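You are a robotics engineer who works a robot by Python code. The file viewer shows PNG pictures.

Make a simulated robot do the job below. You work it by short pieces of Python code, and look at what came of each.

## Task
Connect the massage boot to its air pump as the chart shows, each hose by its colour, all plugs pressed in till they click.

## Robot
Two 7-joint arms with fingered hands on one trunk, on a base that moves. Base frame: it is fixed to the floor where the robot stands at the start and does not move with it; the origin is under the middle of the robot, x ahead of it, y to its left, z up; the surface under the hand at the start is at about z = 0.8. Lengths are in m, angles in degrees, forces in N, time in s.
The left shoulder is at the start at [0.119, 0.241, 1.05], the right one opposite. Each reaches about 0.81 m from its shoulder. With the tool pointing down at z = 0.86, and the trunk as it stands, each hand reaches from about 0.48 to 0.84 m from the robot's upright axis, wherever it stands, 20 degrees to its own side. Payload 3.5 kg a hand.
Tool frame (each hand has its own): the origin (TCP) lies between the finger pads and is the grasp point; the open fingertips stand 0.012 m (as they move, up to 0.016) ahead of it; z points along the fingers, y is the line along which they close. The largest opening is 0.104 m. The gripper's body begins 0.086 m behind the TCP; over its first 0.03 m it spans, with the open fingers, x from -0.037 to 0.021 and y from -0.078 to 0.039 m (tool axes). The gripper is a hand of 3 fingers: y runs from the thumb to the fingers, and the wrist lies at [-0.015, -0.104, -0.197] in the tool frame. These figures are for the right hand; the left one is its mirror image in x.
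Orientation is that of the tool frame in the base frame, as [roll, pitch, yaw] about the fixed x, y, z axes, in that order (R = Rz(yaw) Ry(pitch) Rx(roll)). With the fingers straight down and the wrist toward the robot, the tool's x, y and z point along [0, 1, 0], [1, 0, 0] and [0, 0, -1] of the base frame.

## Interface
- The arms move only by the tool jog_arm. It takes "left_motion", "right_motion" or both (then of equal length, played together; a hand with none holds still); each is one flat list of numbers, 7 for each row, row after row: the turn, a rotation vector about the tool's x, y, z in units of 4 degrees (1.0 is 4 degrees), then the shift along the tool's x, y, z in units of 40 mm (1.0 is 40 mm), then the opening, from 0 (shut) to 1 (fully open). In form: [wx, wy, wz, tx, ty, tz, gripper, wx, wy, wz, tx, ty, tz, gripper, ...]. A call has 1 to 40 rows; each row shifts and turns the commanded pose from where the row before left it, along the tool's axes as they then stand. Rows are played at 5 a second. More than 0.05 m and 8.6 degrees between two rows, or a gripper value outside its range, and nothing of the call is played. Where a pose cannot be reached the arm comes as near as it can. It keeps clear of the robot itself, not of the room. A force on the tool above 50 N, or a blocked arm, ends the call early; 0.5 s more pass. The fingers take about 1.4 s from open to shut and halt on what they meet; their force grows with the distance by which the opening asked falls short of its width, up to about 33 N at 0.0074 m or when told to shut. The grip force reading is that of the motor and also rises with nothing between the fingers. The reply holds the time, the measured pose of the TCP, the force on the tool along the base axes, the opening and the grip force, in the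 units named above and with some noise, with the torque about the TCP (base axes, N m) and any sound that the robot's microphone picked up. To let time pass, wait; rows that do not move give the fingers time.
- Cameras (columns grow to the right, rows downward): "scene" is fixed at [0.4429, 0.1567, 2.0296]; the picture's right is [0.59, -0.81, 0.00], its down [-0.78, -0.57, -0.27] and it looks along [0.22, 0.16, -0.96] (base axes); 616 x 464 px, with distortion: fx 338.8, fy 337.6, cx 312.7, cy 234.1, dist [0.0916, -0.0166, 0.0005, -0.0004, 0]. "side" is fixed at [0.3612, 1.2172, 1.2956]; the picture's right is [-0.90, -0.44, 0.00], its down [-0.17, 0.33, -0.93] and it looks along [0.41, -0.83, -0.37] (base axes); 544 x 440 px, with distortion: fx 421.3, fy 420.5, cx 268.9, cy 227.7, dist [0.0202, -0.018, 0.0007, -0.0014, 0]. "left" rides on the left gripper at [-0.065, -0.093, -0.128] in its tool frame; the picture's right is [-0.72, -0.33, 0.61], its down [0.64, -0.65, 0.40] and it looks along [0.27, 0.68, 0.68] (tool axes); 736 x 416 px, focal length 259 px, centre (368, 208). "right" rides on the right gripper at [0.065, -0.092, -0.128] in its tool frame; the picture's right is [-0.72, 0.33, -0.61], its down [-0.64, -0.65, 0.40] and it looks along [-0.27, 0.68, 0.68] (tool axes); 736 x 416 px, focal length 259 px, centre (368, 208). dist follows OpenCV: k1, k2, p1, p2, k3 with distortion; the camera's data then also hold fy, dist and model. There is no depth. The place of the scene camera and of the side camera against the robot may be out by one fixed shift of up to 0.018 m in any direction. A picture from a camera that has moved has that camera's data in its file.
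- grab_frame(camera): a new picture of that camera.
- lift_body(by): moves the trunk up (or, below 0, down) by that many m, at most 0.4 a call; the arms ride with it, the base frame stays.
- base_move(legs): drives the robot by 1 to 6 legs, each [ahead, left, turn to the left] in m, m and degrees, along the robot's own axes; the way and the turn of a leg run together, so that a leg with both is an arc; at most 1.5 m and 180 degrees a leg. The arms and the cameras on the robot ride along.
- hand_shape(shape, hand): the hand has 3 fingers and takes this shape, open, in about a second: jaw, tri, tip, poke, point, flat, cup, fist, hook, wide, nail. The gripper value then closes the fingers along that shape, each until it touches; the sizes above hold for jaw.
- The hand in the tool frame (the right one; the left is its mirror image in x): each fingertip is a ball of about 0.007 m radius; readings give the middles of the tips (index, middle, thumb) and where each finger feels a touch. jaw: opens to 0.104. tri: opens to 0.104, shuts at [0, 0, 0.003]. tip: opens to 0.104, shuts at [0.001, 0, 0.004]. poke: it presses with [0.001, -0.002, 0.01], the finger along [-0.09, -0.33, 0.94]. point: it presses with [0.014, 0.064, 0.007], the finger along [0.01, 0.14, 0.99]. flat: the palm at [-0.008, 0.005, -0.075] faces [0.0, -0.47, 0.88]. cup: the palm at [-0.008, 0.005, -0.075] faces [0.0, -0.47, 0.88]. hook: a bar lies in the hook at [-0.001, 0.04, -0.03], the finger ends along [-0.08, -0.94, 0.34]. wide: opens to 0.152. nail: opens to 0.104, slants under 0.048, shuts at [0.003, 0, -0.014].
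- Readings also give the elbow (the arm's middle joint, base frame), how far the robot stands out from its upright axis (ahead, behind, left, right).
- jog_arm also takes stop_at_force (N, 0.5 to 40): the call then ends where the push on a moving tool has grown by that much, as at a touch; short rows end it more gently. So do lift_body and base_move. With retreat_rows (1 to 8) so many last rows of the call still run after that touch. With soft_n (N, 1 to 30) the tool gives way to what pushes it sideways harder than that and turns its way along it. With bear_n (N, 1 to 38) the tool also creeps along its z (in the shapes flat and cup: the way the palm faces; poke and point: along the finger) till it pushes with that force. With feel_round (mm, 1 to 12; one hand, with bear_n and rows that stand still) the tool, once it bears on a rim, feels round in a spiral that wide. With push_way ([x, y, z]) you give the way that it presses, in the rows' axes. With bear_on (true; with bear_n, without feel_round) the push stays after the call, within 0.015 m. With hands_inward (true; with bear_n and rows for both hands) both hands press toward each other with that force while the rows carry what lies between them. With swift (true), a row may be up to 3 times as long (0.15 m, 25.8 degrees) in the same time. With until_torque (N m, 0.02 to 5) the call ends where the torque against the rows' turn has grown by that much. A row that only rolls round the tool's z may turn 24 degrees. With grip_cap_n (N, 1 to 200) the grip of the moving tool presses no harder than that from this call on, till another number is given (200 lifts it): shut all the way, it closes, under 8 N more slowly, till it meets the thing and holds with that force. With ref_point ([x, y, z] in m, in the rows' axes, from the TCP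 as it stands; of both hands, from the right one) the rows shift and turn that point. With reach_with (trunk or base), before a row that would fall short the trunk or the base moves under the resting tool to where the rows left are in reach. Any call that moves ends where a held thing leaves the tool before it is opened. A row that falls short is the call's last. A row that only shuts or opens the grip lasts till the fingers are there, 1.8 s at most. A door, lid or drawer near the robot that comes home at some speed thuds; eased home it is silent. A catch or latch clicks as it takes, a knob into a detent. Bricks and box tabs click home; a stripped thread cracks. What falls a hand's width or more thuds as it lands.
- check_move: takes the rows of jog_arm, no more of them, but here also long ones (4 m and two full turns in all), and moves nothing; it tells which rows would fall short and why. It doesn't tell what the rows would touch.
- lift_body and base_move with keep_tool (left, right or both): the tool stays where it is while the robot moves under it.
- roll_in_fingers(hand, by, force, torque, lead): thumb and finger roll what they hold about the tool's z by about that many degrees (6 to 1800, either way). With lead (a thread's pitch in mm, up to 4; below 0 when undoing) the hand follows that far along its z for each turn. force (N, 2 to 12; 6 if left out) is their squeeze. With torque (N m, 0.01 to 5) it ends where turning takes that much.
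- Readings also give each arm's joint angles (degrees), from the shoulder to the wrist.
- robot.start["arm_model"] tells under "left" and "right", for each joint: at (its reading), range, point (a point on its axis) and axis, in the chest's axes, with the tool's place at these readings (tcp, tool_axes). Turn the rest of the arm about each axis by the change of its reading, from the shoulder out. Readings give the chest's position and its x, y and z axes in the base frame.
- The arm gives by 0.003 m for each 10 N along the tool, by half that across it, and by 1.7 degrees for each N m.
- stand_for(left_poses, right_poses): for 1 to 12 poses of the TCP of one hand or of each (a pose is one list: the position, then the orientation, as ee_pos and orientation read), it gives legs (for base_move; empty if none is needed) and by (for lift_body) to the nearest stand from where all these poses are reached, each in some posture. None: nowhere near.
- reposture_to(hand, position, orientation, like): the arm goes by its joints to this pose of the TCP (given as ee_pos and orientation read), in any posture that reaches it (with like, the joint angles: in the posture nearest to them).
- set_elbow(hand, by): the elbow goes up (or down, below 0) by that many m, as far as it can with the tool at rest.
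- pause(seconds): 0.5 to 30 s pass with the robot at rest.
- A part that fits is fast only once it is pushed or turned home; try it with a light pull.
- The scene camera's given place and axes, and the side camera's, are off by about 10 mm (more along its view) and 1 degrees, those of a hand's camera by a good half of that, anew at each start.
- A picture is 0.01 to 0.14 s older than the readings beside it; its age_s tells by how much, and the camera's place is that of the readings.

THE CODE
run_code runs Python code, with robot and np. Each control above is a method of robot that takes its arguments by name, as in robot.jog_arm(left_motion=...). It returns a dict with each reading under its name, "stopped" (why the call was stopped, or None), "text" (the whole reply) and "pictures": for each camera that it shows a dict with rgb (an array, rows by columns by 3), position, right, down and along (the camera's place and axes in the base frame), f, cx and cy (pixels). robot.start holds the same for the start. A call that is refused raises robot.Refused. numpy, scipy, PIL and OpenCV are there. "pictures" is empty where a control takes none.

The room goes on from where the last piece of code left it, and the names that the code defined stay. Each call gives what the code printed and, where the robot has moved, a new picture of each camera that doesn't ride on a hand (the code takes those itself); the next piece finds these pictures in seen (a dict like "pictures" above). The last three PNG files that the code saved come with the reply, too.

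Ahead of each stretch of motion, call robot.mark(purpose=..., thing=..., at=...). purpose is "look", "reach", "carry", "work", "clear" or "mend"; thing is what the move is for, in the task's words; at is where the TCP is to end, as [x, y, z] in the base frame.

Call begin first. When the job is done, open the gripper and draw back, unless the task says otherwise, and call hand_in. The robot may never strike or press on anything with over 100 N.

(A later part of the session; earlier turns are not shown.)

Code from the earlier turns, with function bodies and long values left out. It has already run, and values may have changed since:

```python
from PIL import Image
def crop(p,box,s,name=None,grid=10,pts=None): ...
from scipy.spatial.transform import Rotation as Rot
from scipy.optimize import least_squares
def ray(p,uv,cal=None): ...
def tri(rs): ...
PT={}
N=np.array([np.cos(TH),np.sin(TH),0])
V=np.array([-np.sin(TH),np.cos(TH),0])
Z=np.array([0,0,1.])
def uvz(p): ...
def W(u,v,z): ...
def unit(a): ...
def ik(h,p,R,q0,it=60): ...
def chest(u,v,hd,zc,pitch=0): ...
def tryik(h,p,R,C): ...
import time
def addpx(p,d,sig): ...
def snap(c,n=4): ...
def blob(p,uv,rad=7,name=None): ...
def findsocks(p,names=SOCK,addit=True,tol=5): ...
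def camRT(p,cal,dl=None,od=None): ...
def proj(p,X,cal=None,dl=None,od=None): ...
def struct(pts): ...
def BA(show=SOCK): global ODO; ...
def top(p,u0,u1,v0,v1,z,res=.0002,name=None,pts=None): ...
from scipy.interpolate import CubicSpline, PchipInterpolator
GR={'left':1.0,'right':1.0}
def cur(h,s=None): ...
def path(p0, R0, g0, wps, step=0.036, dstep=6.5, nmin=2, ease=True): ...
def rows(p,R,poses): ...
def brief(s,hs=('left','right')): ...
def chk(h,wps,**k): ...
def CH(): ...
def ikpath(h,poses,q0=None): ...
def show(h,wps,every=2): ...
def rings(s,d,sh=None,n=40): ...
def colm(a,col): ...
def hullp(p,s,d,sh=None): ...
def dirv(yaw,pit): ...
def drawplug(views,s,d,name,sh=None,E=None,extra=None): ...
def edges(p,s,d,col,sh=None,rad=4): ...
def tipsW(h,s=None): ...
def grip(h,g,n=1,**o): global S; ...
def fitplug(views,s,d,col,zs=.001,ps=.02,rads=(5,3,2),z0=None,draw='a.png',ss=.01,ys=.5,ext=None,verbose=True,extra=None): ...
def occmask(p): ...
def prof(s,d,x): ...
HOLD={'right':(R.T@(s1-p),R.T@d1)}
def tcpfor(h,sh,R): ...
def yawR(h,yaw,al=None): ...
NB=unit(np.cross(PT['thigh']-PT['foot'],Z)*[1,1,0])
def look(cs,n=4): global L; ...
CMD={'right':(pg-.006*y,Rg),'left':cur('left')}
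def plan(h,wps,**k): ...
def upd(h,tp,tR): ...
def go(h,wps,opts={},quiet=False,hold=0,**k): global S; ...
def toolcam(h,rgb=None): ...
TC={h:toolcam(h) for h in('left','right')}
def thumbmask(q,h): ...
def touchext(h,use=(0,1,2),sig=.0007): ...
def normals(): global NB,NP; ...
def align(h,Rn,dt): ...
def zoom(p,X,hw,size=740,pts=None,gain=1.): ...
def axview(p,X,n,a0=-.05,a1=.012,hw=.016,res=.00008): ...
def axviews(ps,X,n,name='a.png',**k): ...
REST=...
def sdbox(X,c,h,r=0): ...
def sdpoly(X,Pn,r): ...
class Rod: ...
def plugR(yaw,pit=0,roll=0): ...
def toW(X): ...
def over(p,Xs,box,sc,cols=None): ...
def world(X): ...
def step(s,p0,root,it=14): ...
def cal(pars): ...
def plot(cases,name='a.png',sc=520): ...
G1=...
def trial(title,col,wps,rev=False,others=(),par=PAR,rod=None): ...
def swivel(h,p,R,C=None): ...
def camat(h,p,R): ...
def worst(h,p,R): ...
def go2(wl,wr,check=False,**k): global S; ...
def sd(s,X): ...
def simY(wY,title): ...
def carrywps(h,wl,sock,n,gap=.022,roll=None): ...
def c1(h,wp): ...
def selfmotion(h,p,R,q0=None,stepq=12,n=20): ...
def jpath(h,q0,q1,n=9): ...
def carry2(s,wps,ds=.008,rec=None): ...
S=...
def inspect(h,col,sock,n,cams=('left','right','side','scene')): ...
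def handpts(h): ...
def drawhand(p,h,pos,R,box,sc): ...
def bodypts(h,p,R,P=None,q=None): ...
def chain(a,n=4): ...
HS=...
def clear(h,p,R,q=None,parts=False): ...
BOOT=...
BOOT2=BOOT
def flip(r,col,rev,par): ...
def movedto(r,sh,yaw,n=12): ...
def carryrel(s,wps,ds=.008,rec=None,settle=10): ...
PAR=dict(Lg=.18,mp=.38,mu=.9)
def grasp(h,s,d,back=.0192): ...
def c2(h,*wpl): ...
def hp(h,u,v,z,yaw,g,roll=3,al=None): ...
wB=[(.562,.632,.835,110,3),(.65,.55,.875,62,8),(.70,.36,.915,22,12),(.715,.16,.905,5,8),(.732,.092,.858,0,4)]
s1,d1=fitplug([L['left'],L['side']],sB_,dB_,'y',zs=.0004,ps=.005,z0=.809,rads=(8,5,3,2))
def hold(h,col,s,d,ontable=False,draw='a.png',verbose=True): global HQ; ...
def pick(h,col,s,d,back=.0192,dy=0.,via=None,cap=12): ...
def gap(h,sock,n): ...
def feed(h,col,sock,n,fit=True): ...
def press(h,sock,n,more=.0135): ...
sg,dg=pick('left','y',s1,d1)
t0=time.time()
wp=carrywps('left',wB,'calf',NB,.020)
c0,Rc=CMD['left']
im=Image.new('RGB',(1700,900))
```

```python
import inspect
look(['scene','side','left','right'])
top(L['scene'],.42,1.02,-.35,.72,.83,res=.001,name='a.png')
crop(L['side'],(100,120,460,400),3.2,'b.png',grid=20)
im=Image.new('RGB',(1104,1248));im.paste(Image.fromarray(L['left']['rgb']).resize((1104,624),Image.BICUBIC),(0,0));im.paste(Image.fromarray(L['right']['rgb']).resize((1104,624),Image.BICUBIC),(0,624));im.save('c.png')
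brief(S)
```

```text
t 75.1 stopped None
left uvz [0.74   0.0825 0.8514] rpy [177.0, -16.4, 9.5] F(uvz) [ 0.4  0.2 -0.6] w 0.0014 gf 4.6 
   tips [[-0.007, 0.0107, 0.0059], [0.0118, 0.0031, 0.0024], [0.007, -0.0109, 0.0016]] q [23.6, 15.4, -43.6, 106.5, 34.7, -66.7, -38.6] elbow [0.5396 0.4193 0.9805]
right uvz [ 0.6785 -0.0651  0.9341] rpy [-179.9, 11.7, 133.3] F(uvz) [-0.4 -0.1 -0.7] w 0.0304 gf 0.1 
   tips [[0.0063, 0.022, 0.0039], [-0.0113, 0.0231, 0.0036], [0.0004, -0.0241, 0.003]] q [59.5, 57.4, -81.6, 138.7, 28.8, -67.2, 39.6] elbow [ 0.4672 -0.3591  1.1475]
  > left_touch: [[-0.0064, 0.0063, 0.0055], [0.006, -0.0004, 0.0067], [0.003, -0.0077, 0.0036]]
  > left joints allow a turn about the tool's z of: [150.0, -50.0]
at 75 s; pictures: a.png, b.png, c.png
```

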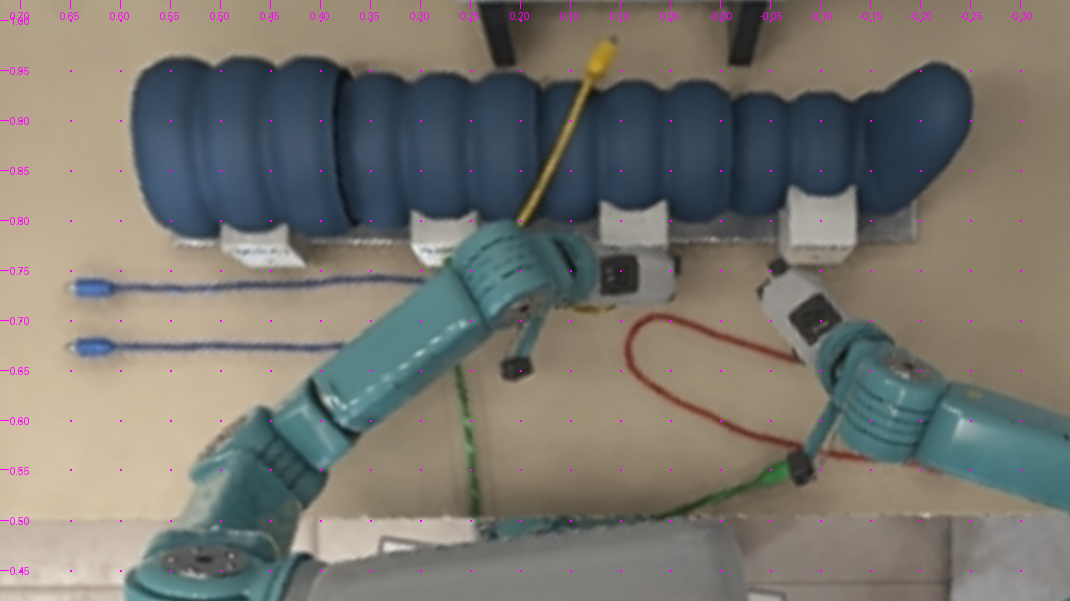

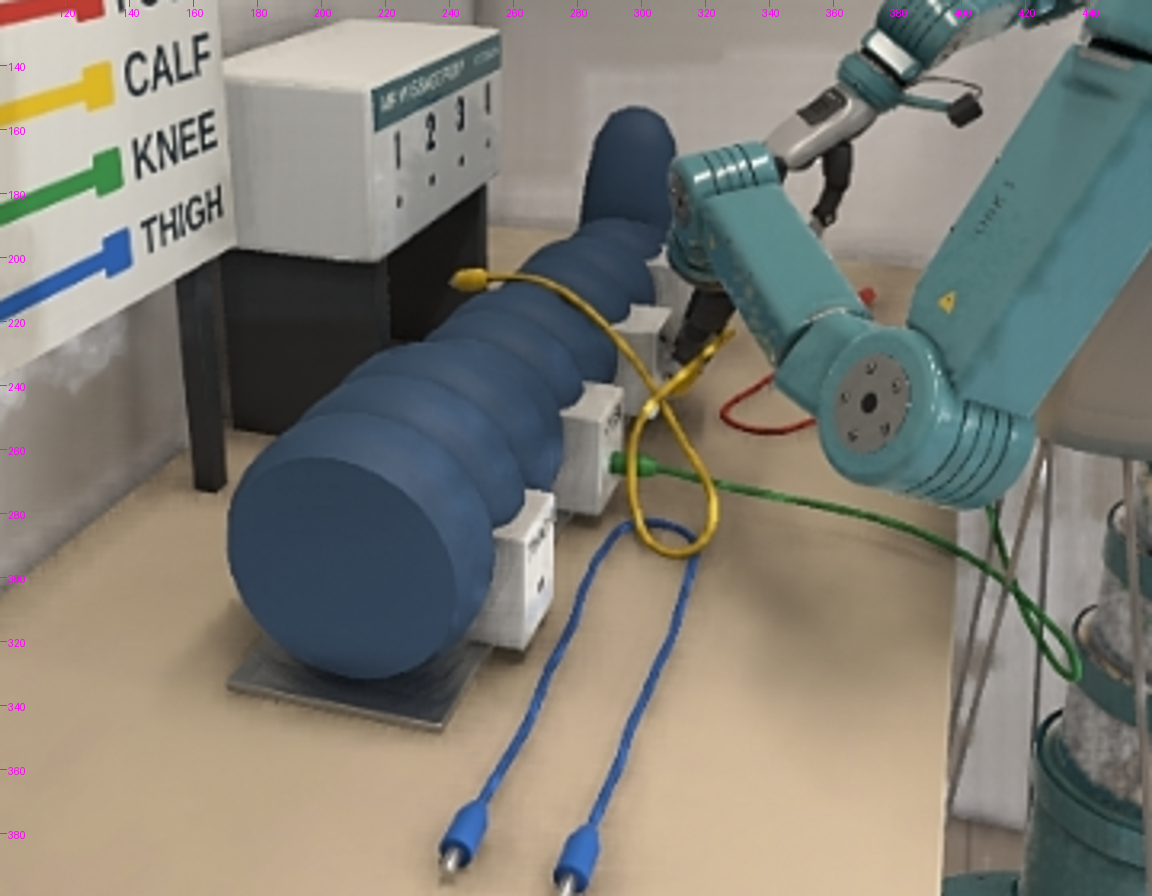

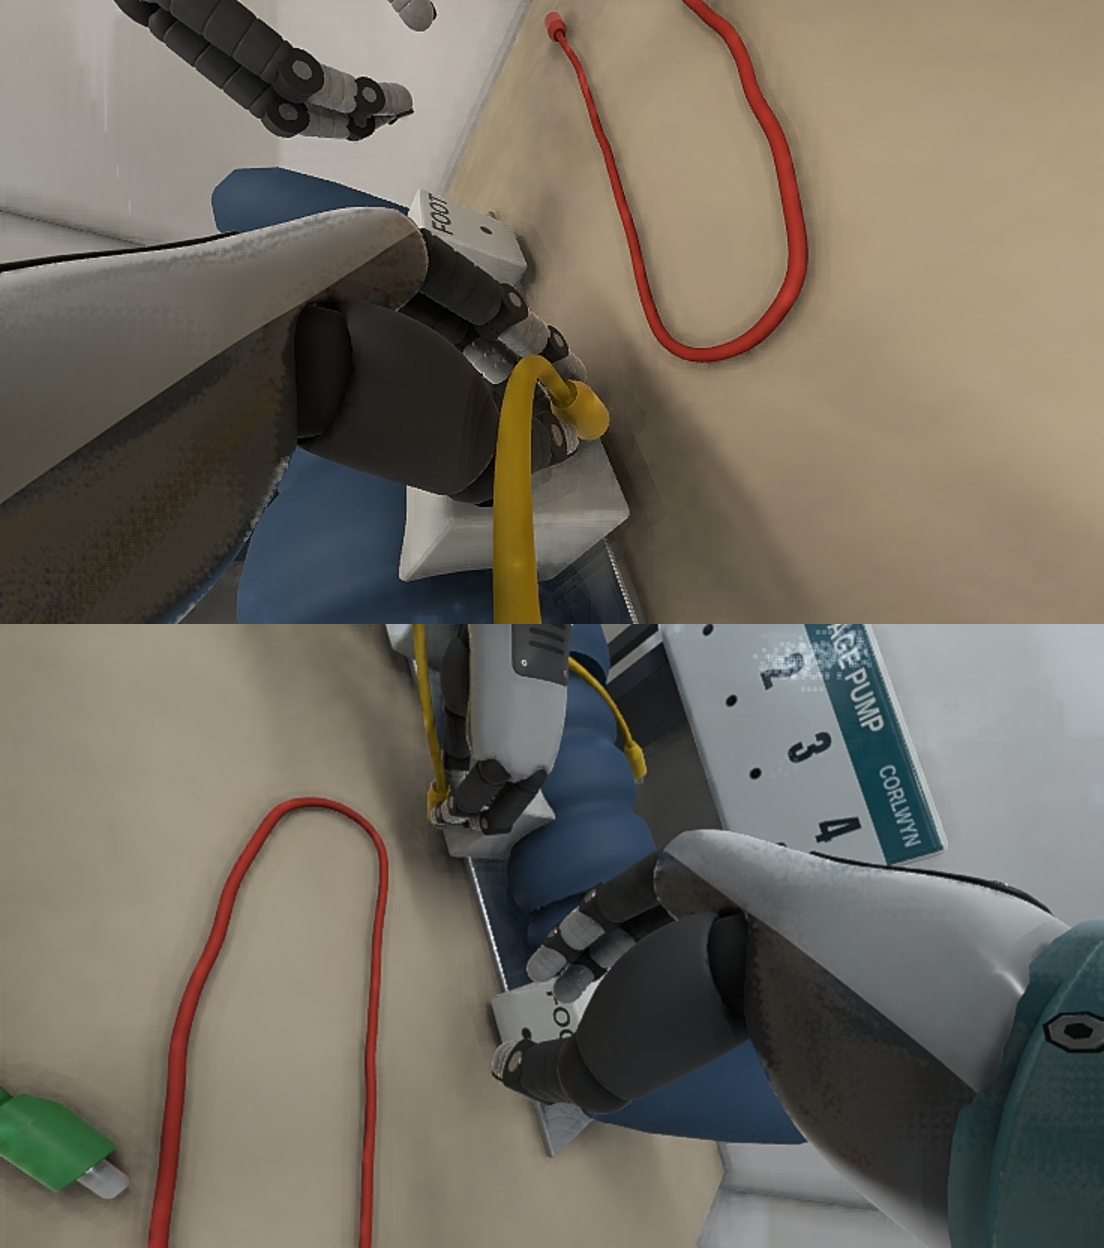

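```python
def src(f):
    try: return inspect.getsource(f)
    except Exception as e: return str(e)
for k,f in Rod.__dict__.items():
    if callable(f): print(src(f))
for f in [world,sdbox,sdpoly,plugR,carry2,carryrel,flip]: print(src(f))
print(REST.keys() if isinstance(REST,dict) else REST, BOOT, BOOT2)
```

```text
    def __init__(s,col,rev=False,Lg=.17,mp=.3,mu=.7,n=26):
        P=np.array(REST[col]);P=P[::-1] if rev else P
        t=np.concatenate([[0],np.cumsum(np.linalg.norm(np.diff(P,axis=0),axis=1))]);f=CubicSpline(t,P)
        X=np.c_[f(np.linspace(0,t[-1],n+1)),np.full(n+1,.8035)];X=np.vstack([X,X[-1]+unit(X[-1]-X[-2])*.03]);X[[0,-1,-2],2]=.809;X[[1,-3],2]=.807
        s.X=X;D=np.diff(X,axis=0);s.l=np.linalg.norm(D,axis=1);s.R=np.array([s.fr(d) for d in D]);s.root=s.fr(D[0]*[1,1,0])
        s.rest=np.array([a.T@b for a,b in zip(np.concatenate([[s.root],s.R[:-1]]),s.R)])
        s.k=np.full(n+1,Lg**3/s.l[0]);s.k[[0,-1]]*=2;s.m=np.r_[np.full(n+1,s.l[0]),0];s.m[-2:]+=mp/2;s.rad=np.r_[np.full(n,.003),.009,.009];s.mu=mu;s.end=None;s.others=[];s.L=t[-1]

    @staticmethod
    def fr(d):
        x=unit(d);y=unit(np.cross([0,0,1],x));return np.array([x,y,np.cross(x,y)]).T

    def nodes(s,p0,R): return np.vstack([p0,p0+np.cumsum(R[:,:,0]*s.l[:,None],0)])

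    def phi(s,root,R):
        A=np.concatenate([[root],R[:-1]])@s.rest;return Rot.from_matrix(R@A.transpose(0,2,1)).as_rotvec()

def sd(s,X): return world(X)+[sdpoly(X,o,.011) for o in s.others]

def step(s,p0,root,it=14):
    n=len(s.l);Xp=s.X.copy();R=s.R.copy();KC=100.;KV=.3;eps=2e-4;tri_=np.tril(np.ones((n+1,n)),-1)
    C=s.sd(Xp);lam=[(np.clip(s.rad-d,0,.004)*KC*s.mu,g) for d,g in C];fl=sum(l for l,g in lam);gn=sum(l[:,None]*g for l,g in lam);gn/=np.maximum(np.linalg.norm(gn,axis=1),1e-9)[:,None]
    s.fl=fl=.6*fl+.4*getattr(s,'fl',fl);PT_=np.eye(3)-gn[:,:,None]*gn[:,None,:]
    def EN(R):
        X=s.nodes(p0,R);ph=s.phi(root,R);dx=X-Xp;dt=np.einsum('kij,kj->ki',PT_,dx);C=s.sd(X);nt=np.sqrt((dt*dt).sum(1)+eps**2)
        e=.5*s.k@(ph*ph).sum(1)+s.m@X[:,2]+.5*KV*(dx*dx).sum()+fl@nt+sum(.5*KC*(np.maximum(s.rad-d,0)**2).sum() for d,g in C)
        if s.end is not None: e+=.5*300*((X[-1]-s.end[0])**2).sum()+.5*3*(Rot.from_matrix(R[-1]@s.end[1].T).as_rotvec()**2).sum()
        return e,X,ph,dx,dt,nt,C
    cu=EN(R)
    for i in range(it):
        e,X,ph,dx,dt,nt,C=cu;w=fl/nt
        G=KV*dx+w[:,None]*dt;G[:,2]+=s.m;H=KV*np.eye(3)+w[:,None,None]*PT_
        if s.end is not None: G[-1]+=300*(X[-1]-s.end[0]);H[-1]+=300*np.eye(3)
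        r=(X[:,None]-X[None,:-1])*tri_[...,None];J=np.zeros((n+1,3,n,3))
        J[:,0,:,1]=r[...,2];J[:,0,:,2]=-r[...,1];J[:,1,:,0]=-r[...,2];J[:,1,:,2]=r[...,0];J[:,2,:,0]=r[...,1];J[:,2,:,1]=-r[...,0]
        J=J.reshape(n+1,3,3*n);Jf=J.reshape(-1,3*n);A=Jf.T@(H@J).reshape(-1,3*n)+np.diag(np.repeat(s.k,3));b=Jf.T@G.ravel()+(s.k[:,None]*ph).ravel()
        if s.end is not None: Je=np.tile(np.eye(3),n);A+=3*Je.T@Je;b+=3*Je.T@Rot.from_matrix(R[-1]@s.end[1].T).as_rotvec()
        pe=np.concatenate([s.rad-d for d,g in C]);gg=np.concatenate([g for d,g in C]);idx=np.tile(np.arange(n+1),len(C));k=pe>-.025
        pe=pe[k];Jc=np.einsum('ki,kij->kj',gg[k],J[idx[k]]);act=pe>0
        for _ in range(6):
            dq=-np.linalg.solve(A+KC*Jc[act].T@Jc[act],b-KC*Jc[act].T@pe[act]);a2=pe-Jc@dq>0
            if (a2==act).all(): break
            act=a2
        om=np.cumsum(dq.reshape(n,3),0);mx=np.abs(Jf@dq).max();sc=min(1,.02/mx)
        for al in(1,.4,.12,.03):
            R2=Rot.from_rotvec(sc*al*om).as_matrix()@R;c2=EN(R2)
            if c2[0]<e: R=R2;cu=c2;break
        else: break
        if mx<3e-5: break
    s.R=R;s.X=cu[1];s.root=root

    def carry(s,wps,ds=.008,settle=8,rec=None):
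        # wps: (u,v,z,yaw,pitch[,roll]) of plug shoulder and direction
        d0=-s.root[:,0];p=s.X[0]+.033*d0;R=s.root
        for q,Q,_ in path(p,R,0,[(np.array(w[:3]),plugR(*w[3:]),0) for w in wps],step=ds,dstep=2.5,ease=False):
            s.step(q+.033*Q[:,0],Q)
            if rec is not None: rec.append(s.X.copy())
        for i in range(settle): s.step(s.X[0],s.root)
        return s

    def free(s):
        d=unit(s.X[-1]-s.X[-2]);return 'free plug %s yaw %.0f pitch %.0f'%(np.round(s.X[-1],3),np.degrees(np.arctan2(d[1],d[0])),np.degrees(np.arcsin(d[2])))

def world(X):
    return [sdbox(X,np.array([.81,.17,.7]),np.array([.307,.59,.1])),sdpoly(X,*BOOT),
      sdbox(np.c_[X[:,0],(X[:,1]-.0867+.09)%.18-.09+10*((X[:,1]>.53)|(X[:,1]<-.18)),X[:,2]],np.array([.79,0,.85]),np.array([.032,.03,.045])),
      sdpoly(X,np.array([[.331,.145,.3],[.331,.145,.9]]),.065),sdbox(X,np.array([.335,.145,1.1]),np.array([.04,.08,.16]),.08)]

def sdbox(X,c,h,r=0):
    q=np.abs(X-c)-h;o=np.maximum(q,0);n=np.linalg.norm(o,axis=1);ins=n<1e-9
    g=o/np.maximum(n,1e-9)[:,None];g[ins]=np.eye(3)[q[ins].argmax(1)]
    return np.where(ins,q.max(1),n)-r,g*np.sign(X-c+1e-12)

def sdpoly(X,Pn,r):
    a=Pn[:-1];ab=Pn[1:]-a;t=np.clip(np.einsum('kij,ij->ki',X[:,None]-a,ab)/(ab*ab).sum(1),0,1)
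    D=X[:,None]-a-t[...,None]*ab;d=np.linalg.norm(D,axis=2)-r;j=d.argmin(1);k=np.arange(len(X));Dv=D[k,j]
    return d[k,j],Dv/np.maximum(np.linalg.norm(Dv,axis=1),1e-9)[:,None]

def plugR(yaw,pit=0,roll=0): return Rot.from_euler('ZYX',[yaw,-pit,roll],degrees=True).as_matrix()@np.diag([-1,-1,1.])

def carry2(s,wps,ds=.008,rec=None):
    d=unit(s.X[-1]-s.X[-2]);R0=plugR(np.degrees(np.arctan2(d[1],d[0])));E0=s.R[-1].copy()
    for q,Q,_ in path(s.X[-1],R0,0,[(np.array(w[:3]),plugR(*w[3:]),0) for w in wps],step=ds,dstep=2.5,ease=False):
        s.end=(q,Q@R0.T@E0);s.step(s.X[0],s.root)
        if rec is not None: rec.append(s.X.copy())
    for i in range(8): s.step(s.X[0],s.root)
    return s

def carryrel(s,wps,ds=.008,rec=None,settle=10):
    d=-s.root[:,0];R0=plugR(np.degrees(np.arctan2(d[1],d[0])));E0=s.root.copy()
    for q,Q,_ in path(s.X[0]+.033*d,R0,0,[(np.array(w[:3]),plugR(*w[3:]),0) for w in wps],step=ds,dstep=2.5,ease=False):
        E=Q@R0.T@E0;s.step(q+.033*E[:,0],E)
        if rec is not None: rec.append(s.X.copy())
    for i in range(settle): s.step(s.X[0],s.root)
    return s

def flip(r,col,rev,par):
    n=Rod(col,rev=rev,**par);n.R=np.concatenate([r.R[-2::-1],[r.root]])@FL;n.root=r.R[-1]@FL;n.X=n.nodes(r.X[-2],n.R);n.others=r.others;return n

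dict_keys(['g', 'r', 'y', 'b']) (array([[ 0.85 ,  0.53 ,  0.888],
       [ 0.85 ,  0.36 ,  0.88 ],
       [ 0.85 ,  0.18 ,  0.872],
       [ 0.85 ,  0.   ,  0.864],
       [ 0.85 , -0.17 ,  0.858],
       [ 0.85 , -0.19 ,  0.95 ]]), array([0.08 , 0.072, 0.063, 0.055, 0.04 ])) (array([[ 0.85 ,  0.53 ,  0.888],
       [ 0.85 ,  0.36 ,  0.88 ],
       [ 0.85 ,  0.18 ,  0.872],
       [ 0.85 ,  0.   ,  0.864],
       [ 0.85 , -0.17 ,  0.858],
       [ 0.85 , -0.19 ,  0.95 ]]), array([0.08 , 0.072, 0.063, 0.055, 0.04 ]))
at 75 s; pictures: none, as the robot has not moved
```

```python
crop(L['side'],(230,185,350,305),8,'a.png',grid=10)
crop(L['left'],(290,190,450,416),5,'b.png',grid=10)
crop(L['right'],(250,0,450,160),6,'c.png',grid=10)
print(HS.round(3))
```

```text
[[-0.018  0.021 -0.076  0.01 ]
 [-0.017  0.029 -0.061  0.01 ]
 [-0.017  0.037 -0.047  0.01 ]
 [-0.016  0.045 -0.032  0.01 ]
 [-0.016  0.045 -0.032  0.01 ]
 [-0.015  0.042 -0.025  0.009]
 [-0.014  0.04  -0.017  0.009]
 [-0.013  0.037 -0.01   0.009]
 [-0.013  0.037 -0.01   0.009]
 [-0.012  0.032 -0.005  0.008]
 [-0.012  0.028  0.     0.008]
 [-0.011  0.023  0.005  0.008]
 [ 0.013  0.021 -0.076  0.01 ]
 [ 0.012  0.027 -0.06   0.01 ]
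 [ 0.01   0.034 -0.044  0.01 ]
 [ 0.009  0.04  -0.028  0.01 ]
 [ 0.009  0.04  -0.028  0.01 ]
 [ 0.008  0.038 -0.021  0.009]
 [ 0.008  0.036 -0.015  0.009]
 [ 0.007  0.034 -0.008  0.009]
 [ 0.007  0.034 -0.008  0.009]
 [ 0.007  0.03  -0.004  0.008]
 [ 0.006  0.027  0.001  0.008]
 [ 0.006  0.023  0.005  0.008]
 [ 0.    -0.04  -0.085  0.015]
 [ 0.    -0.039 -0.07   0.014]
 [ 0.    -0.039 -0.055  0.012]
 [ 0.    -0.038 -0.04   0.011]
 [ 0.    -0.038 -0.04   0.011]
 [ 0.    -0.036 -0.031  0.01 ]
 [ 0.    -0.033 -0.021  0.01 ]
 [ 0.    -0.031 -0.012  0.009]
 [ 0.    -0.031 -0.012  0.009]
 [ 0.    -0.029 -0.007  0.009]
 [ 0.    -0.027 -0.001  0.009]
 [ 0.    -0.025  0.004  0.008]
 [-0.018  0.021 -0.076  0.011]
 [-0.019  0.004 -0.087  0.013]
 [-0.02  -0.013 -0.097  0.014]
 [-0.021 -0.03  -0.108  0.016]
 [ 0.012  0.021 -0.076  0.011]
 [ 0.01   0.004 -0.087  0.013]
 [ 0.007 -0.013 -0.097  0.014]
 [ 0.005 -0.03  -0.108  0.016]
 [ 0.068 -0.095 -0.131  0.022]]
at 75 s; pictures: a.png, b.png, c.png
```

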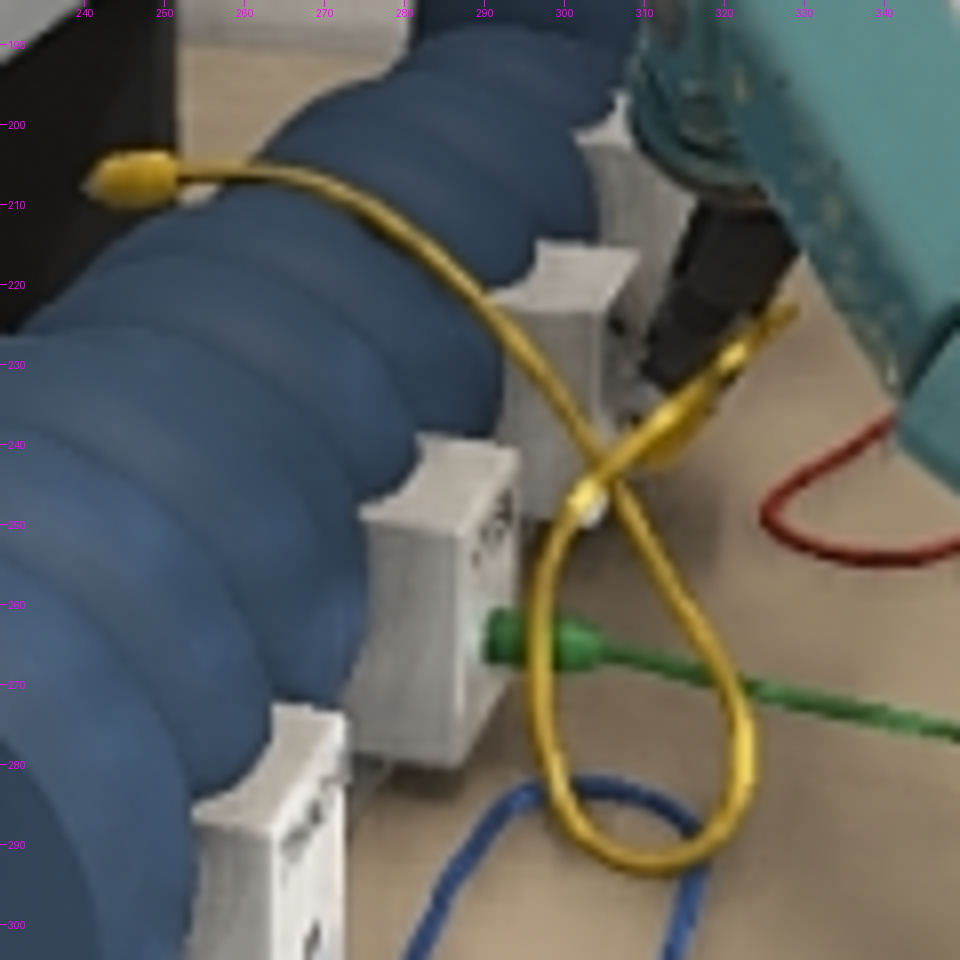

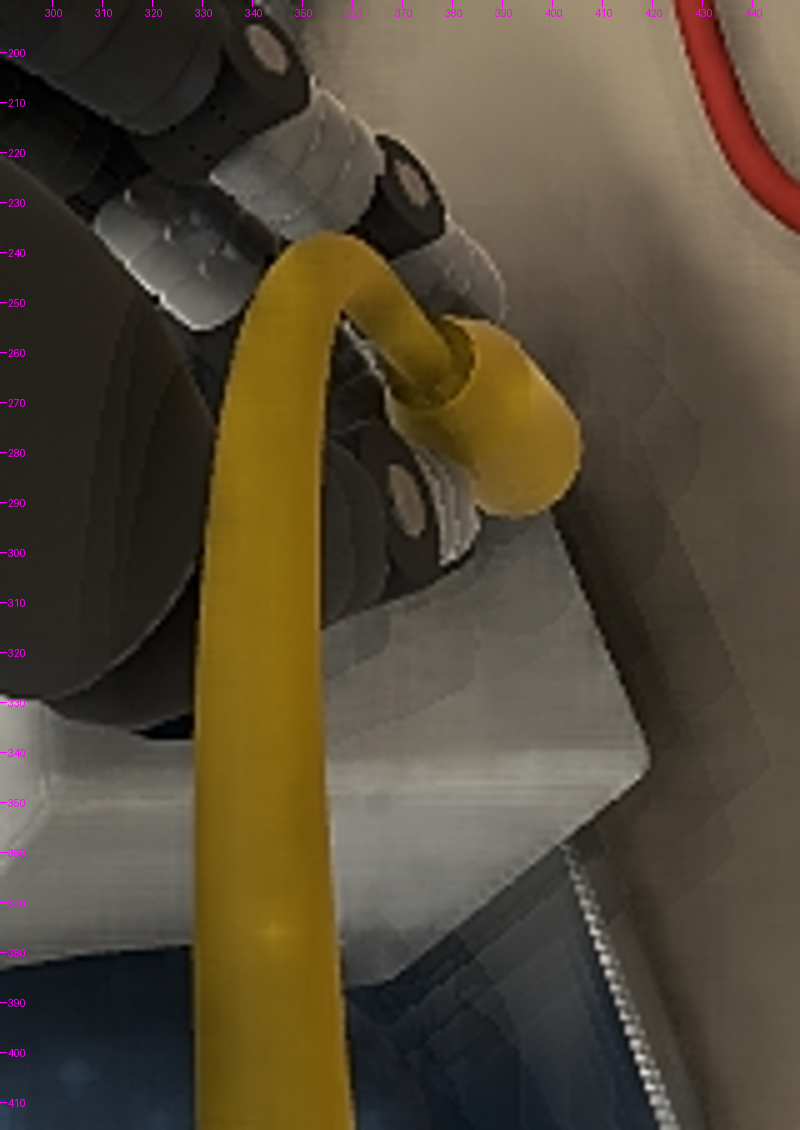

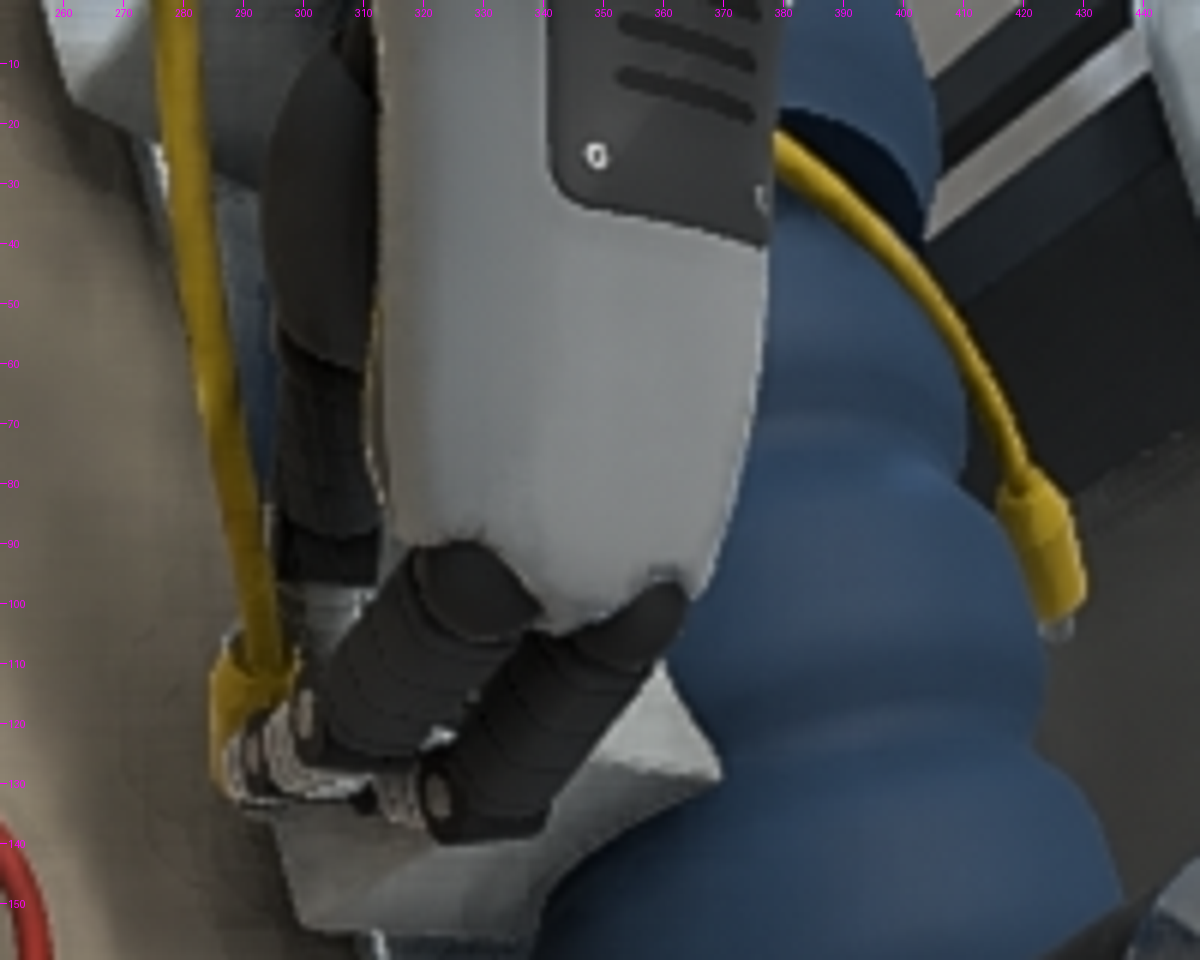

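```python
def px(l,x0,y0,s): return np.array(l)/s+[x0-.5,y0-.5]
sideP=px([(180,175),(250,172),(320,185),(380,215),(440,262),(500,322),(550,385),(600,457),(650,540),(700,630),(735,700),(746,750),(735,810),(700,850),(650,864),(600,848),(565,805),(545,730),(540,640),(550,560),(585,500),(640,440),(700,385),(750,340),(790,310)],230,185,8)
leftP=px([(440,370),(385,300),(335,258),(300,300),(275,400),(262,560),(258,750),(265,950),(275,1125)],290,190,5)
rightP=px([(262,668),(250,580),(225,440),(200,280),(183,130),(175,10),(1020,485),(985,390),(930,290),(860,210),(780,148)],250,0,6)
scP=proj(L['scene'],np.array([W(1.02-y/1000,.72-x/1000,.83) for x,y in[(594,76),(575,115),(552,160),(527,212),(575,309),(600,310)]]))
tB=tri([(L['left'],leftP[0]),(L['right'],rightP[0])]) if False else None
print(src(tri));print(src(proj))
```

```text
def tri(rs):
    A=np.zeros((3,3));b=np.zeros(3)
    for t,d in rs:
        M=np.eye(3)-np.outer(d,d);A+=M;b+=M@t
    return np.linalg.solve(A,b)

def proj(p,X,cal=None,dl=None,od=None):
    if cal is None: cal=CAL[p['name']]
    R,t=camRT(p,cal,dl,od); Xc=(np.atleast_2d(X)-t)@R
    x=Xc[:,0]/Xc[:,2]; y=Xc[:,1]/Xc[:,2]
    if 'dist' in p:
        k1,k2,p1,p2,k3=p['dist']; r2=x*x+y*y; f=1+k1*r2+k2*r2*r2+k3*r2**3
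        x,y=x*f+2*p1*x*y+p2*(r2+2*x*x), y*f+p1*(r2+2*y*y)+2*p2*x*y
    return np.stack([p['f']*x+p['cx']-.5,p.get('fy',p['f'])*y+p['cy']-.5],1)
at 75 s; pictures: none, as the robot has not moved
```

```python
UV=np.array([N,V,Z])
def uq(p): return UV@p
tB=tri([ray(L['left'],*leftP[0]),ray(L['right'],*rightP[0])]) if len(inspect.signature(ray).parameters)>2 and list(inspect.signature(ray).parameters)[2]!='cal' else tri([ray(L['left'],leftP[0]),ray(L['right'],rightP[0])])
print('B tail',uvz(tB))
for k in('left','right'): L[k].pop('occ',None)
d0=dirv(np.radians(-15),np.radians(-35))
sB,dB=fitplug([L['left'],L['right']],tB+.033*d0,d0,'y',zs=.005,ps=.3,ss=.005,rads=(8,5,3,2),draw='b.png')
sA,dA=fitplug([L['right'],L['side'],L['scene']],W(.935,.11,.915),dirv(np.radians(-25),np.radians(-22)),'y',zs=.005,ps=.3,ss=.005,rads=(4,3,2),draw='c.png')
rY=Rod('y',**PAR);print(rY.L,len(rY.l))
def fitcurve(X0,obs,ends,Ltot,sm=400):
    n=len(X0);l=Ltot/(n-1)
    def res(x):
        X=x.reshape(-1,3);Xs=CubicSpline(np.arange(n),X)(np.linspace(0,n-1,4*n))@UV;r=[]
        for p,Pp in obs:
            Q=proj(p,Xs);a=Q[:-1];ab=Q[1:]-a;t=np.clip(np.einsum('kij,ij->ki',Pp[:,None]-a,ab)/((ab*ab).sum(1)+1e-9),0,1)
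            r.append(np.linalg.norm(Pp[:,None]-a-t[...,None]*ab,axis=2).min(1)/(1.5 if p['name'] in('left','right') else .5))
        r.append((np.linalg.norm(np.diff(X,axis=0),axis=1)-l)/.0003);r.append((np.diff(X,3,axis=0)*sm).ravel())
        for i,q,sg in ends: r.append((X[i]-q)/sg)
        return np.concatenate(r)
    so=least_squares(res,X0.ravel(),max_nfev=80);print('cost',so.cost);return so.x.reshape(-1,3)
g=np.array([uq(sA-.033*dA),(.85,.15,.94),(.79,.19,.92),(.73,.235,.875),(.685,.28,.845),(.675,.33,.83),(.70,.36,.83),(.73,.33,.85),(.735,.27,.875),(.72,.2,.89),(.70,.13,.885),(.705,.095,.87),uq(tB)])
t=np.r_[0,np.cumsum(np.linalg.norm(np.diff(g,axis=0),axis=1))];print(t[-1]);X0=CubicSpline(t,g)(np.linspace(0,t[-1],27))
XY=fitcurve(X0,[(L['side'],sideP),(L['left'],leftP),(L['right'],rightP),(L['scene'],scP)],[(0,g[0],.002),(-1,g[-1],.002)],rY.L-.02)
print(XY.round(3))
crop(L['side'],(230,185,350,305),8,'a.png',grid=10,pts=proj(L['side'],XY@UV))
```

```text
B tail [0.732  0.0863 0.853 ]
shoulder [0.7487 0.0817 0.827 ] yaw -14.1 pitch -57.1 sd [0.0004 0.0003 0.0004] [1.5 0.7] n [42, 17] rms 0.43
shoulder [0.9362 0.1118 0.917 ] yaw -27.6 pitch -18.6 sd [0.0008 0.001  0.0006] [3.7 1.6] n [25, 16, 16] rms 0.33
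0.7256420610481258 27
0.7189040421493409
cost 68.33497610367857
[[0.906 0.126 0.928]
 [0.882 0.135 0.935]
 [0.857 0.146 0.938]
 [0.833 0.159 0.937]
 [0.809 0.171 0.93 ]
 [0.787 0.182 0.918]
 [0.767 0.189 0.901]
 [0.749 0.192 0.881]
 [0.732 0.195 0.86 ]
 [0.716 0.198 0.838]
 [0.7   0.204 0.817]
 [0.688 0.218 0.797]
 [0.686 0.24  0.781]
 [0.696 0.265 0.776]
 [0.713 0.284 0.786]
 [0.729 0.289 0.807]
 [0.739 0.283 0.832]
 [0.742 0.269 0.854]
 [0.739 0.25  0.874]
 [0.729 0.229 0.889]
 [0.717 0.207 0.9  ]
 [0.706 0.184 0.908]
 [0.698 0.158 0.911]
 [0.696 0.131 0.906]
 [0.702 0.108 0.893]
 [0.715 0.092 0.875]
 [0.731 0.087 0.854]]
at 75 s; pictures: b.png, c.png, a.png
```

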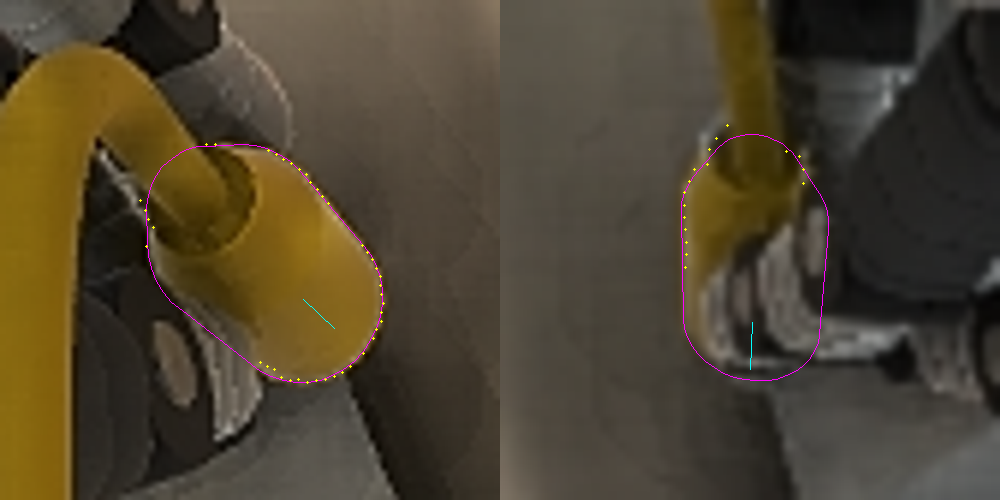

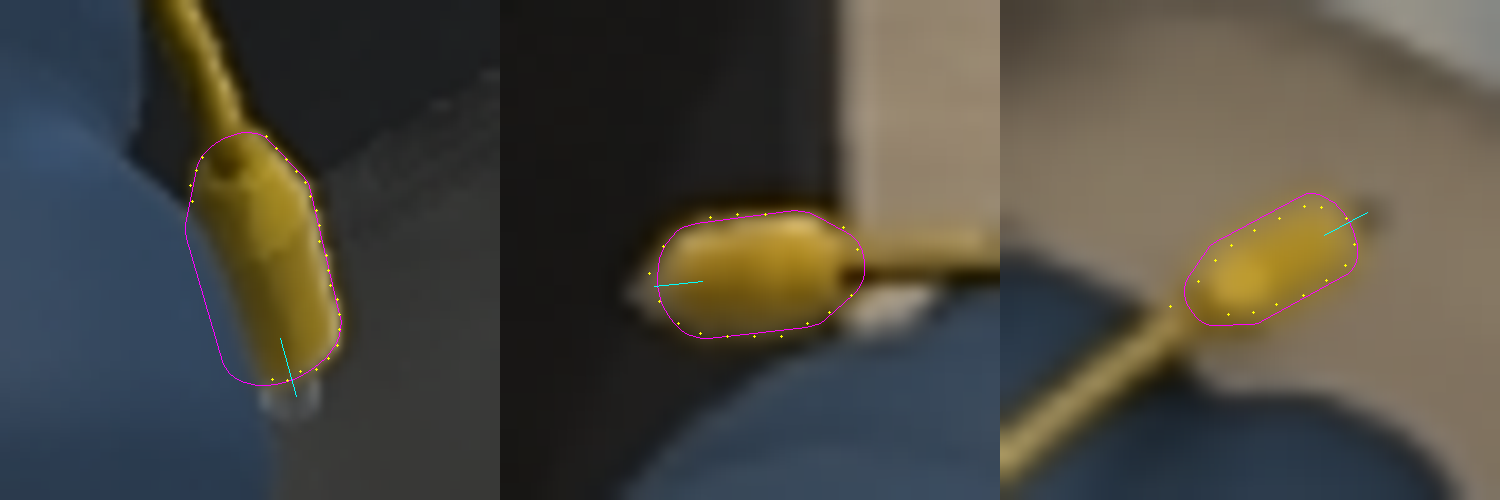

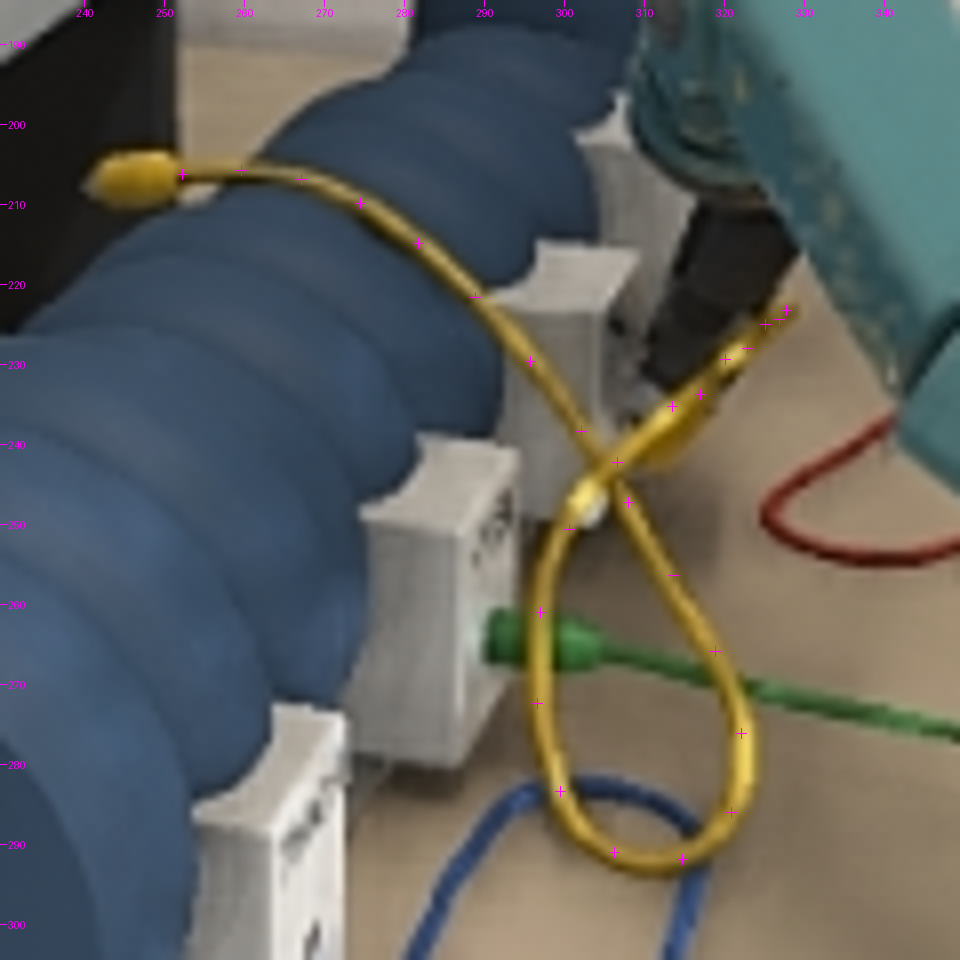

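```python
def fitcurve(X0,obs,ends,Ltot,sm=400,extra=None):
    n=len(X0);l=Ltot/(n-1)
    def res(x):
        X=x.reshape(-1,3);Xu=CubicSpline(np.arange(n),X)(np.linspace(0,n-1,4*n));Xs=Xu@UV;r=[]
        for p,Pp in obs:
            Q=proj(p,Xs);a=Q[:-1];ab=Q[1:]-a;t=np.clip(np.einsum('kij,ij->ki',Pp[:,None]-a,ab)/((ab*ab).sum(1)+1e-9),0,1)
            r.append(np.linalg.norm(Pp[:,None]-a-t[...,None]*ab,axis=2).min(1)/(1.5 if p['name'] in('left','right') else .5))
        r.append((np.linalg.norm(np.diff(X,axis=0),axis=1)-l)/.0003);r.append((np.diff(X,3,axis=0)*sm).ravel());r.append(np.minimum(X[:,2]-.804,0)/.001)
        for i,q,sg in ends: r.append((X[i]-q)/sg)
        if extra: r.append(extra(Xu))
        return np.concatenate(r)
    so=least_squares(res,X0.ravel(),max_nfev=120);print('cost',so.cost);return so.x.reshape(-1,3)
def ex(Xu):
    a=Xu[24:54];i=np.interp(.265,np.maximum.accumulate(a[:,1]),np.arange(len(a)));z=np.interp(i,np.arange(len(a)),a[:,2]);return np.array([min(z-.849,0)/.001])
g[0]=uq(sA-.033*dA);g[-1]=uq(sB-.033*dB)
XY=fitcurve(X0,[(L['side'],sideP),(L['left'],leftP),(L['right'],rightP),(L['scene'],scP)],[(0,g[0],.002),(-1,g[-1],.002)],rY.L-.02,extra=ex)
print(XY.round(3));print(G1.X.round(3)[:10]);print(np.array(REST['y']).round(3))
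crop(L['side'],(230,185,350,305),8,'a.png',grid=10,pts=proj(L['side'],XY@UV))
top(L['scene'],.55,1.0,-.05,.45,.86,res=.0005,name='b.png')
im=crop(L['scene'],(200,100,440,300),4,'b.png',grid=20,pts=proj(L['scene'],XY@UV))
```

```text
cost 119.00464053625615
[[0.906 0.126 0.928]
 [0.881 0.136 0.935]
 [0.856 0.147 0.938]
 [0.832 0.159 0.936]
 [0.809 0.171 0.929]
 [0.787 0.185 0.92 ]
 [0.767 0.199 0.909]
 [0.748 0.215 0.897]
 [0.73  0.231 0.884]
 [0.712 0.246 0.87 ]
 [0.695 0.26  0.854]
 [0.68  0.275 0.836]
 [0.676 0.294 0.817]
 [0.688 0.315 0.807]
 [0.71  0.327 0.815]
 [0.727 0.321 0.835]
 [0.735 0.305 0.856]
 [0.737 0.283 0.872]
 [0.733 0.259 0.885]
 [0.725 0.235 0.895]
 [0.715 0.211 0.903]
 [0.706 0.186 0.909]
 [0.699 0.16  0.911]
 [0.696 0.133 0.907]
 [0.701 0.109 0.894]
 [0.714 0.093 0.877]
 [0.73  0.087 0.855]]
[[0.725 0.267 0.843]
 [0.698 0.266 0.84 ]
 [0.671 0.264 0.835]
 [0.644 0.263 0.831]
 [0.617 0.262 0.827]
 [0.59  0.262 0.822]
 [0.563 0.263 0.815]
 [0.537 0.263 0.808]
 [0.51  0.265 0.8  ]
 [0.485 0.27  0.791]]
[[0.614 0.613]
 [0.615 0.55 ]
 [0.617 0.45 ]
 [0.621 0.35 ]
 [0.621 0.3  ]
 [0.612 0.277]
 [0.59  0.267]
 [0.567 0.277]
 [0.556 0.3  ]
 [0.553 0.35 ]
 [0.554 0.45 ]
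 [0.554 0.55 ]
 [0.554 0.613]]
at 75 s; pictures: a.png, b.png
```

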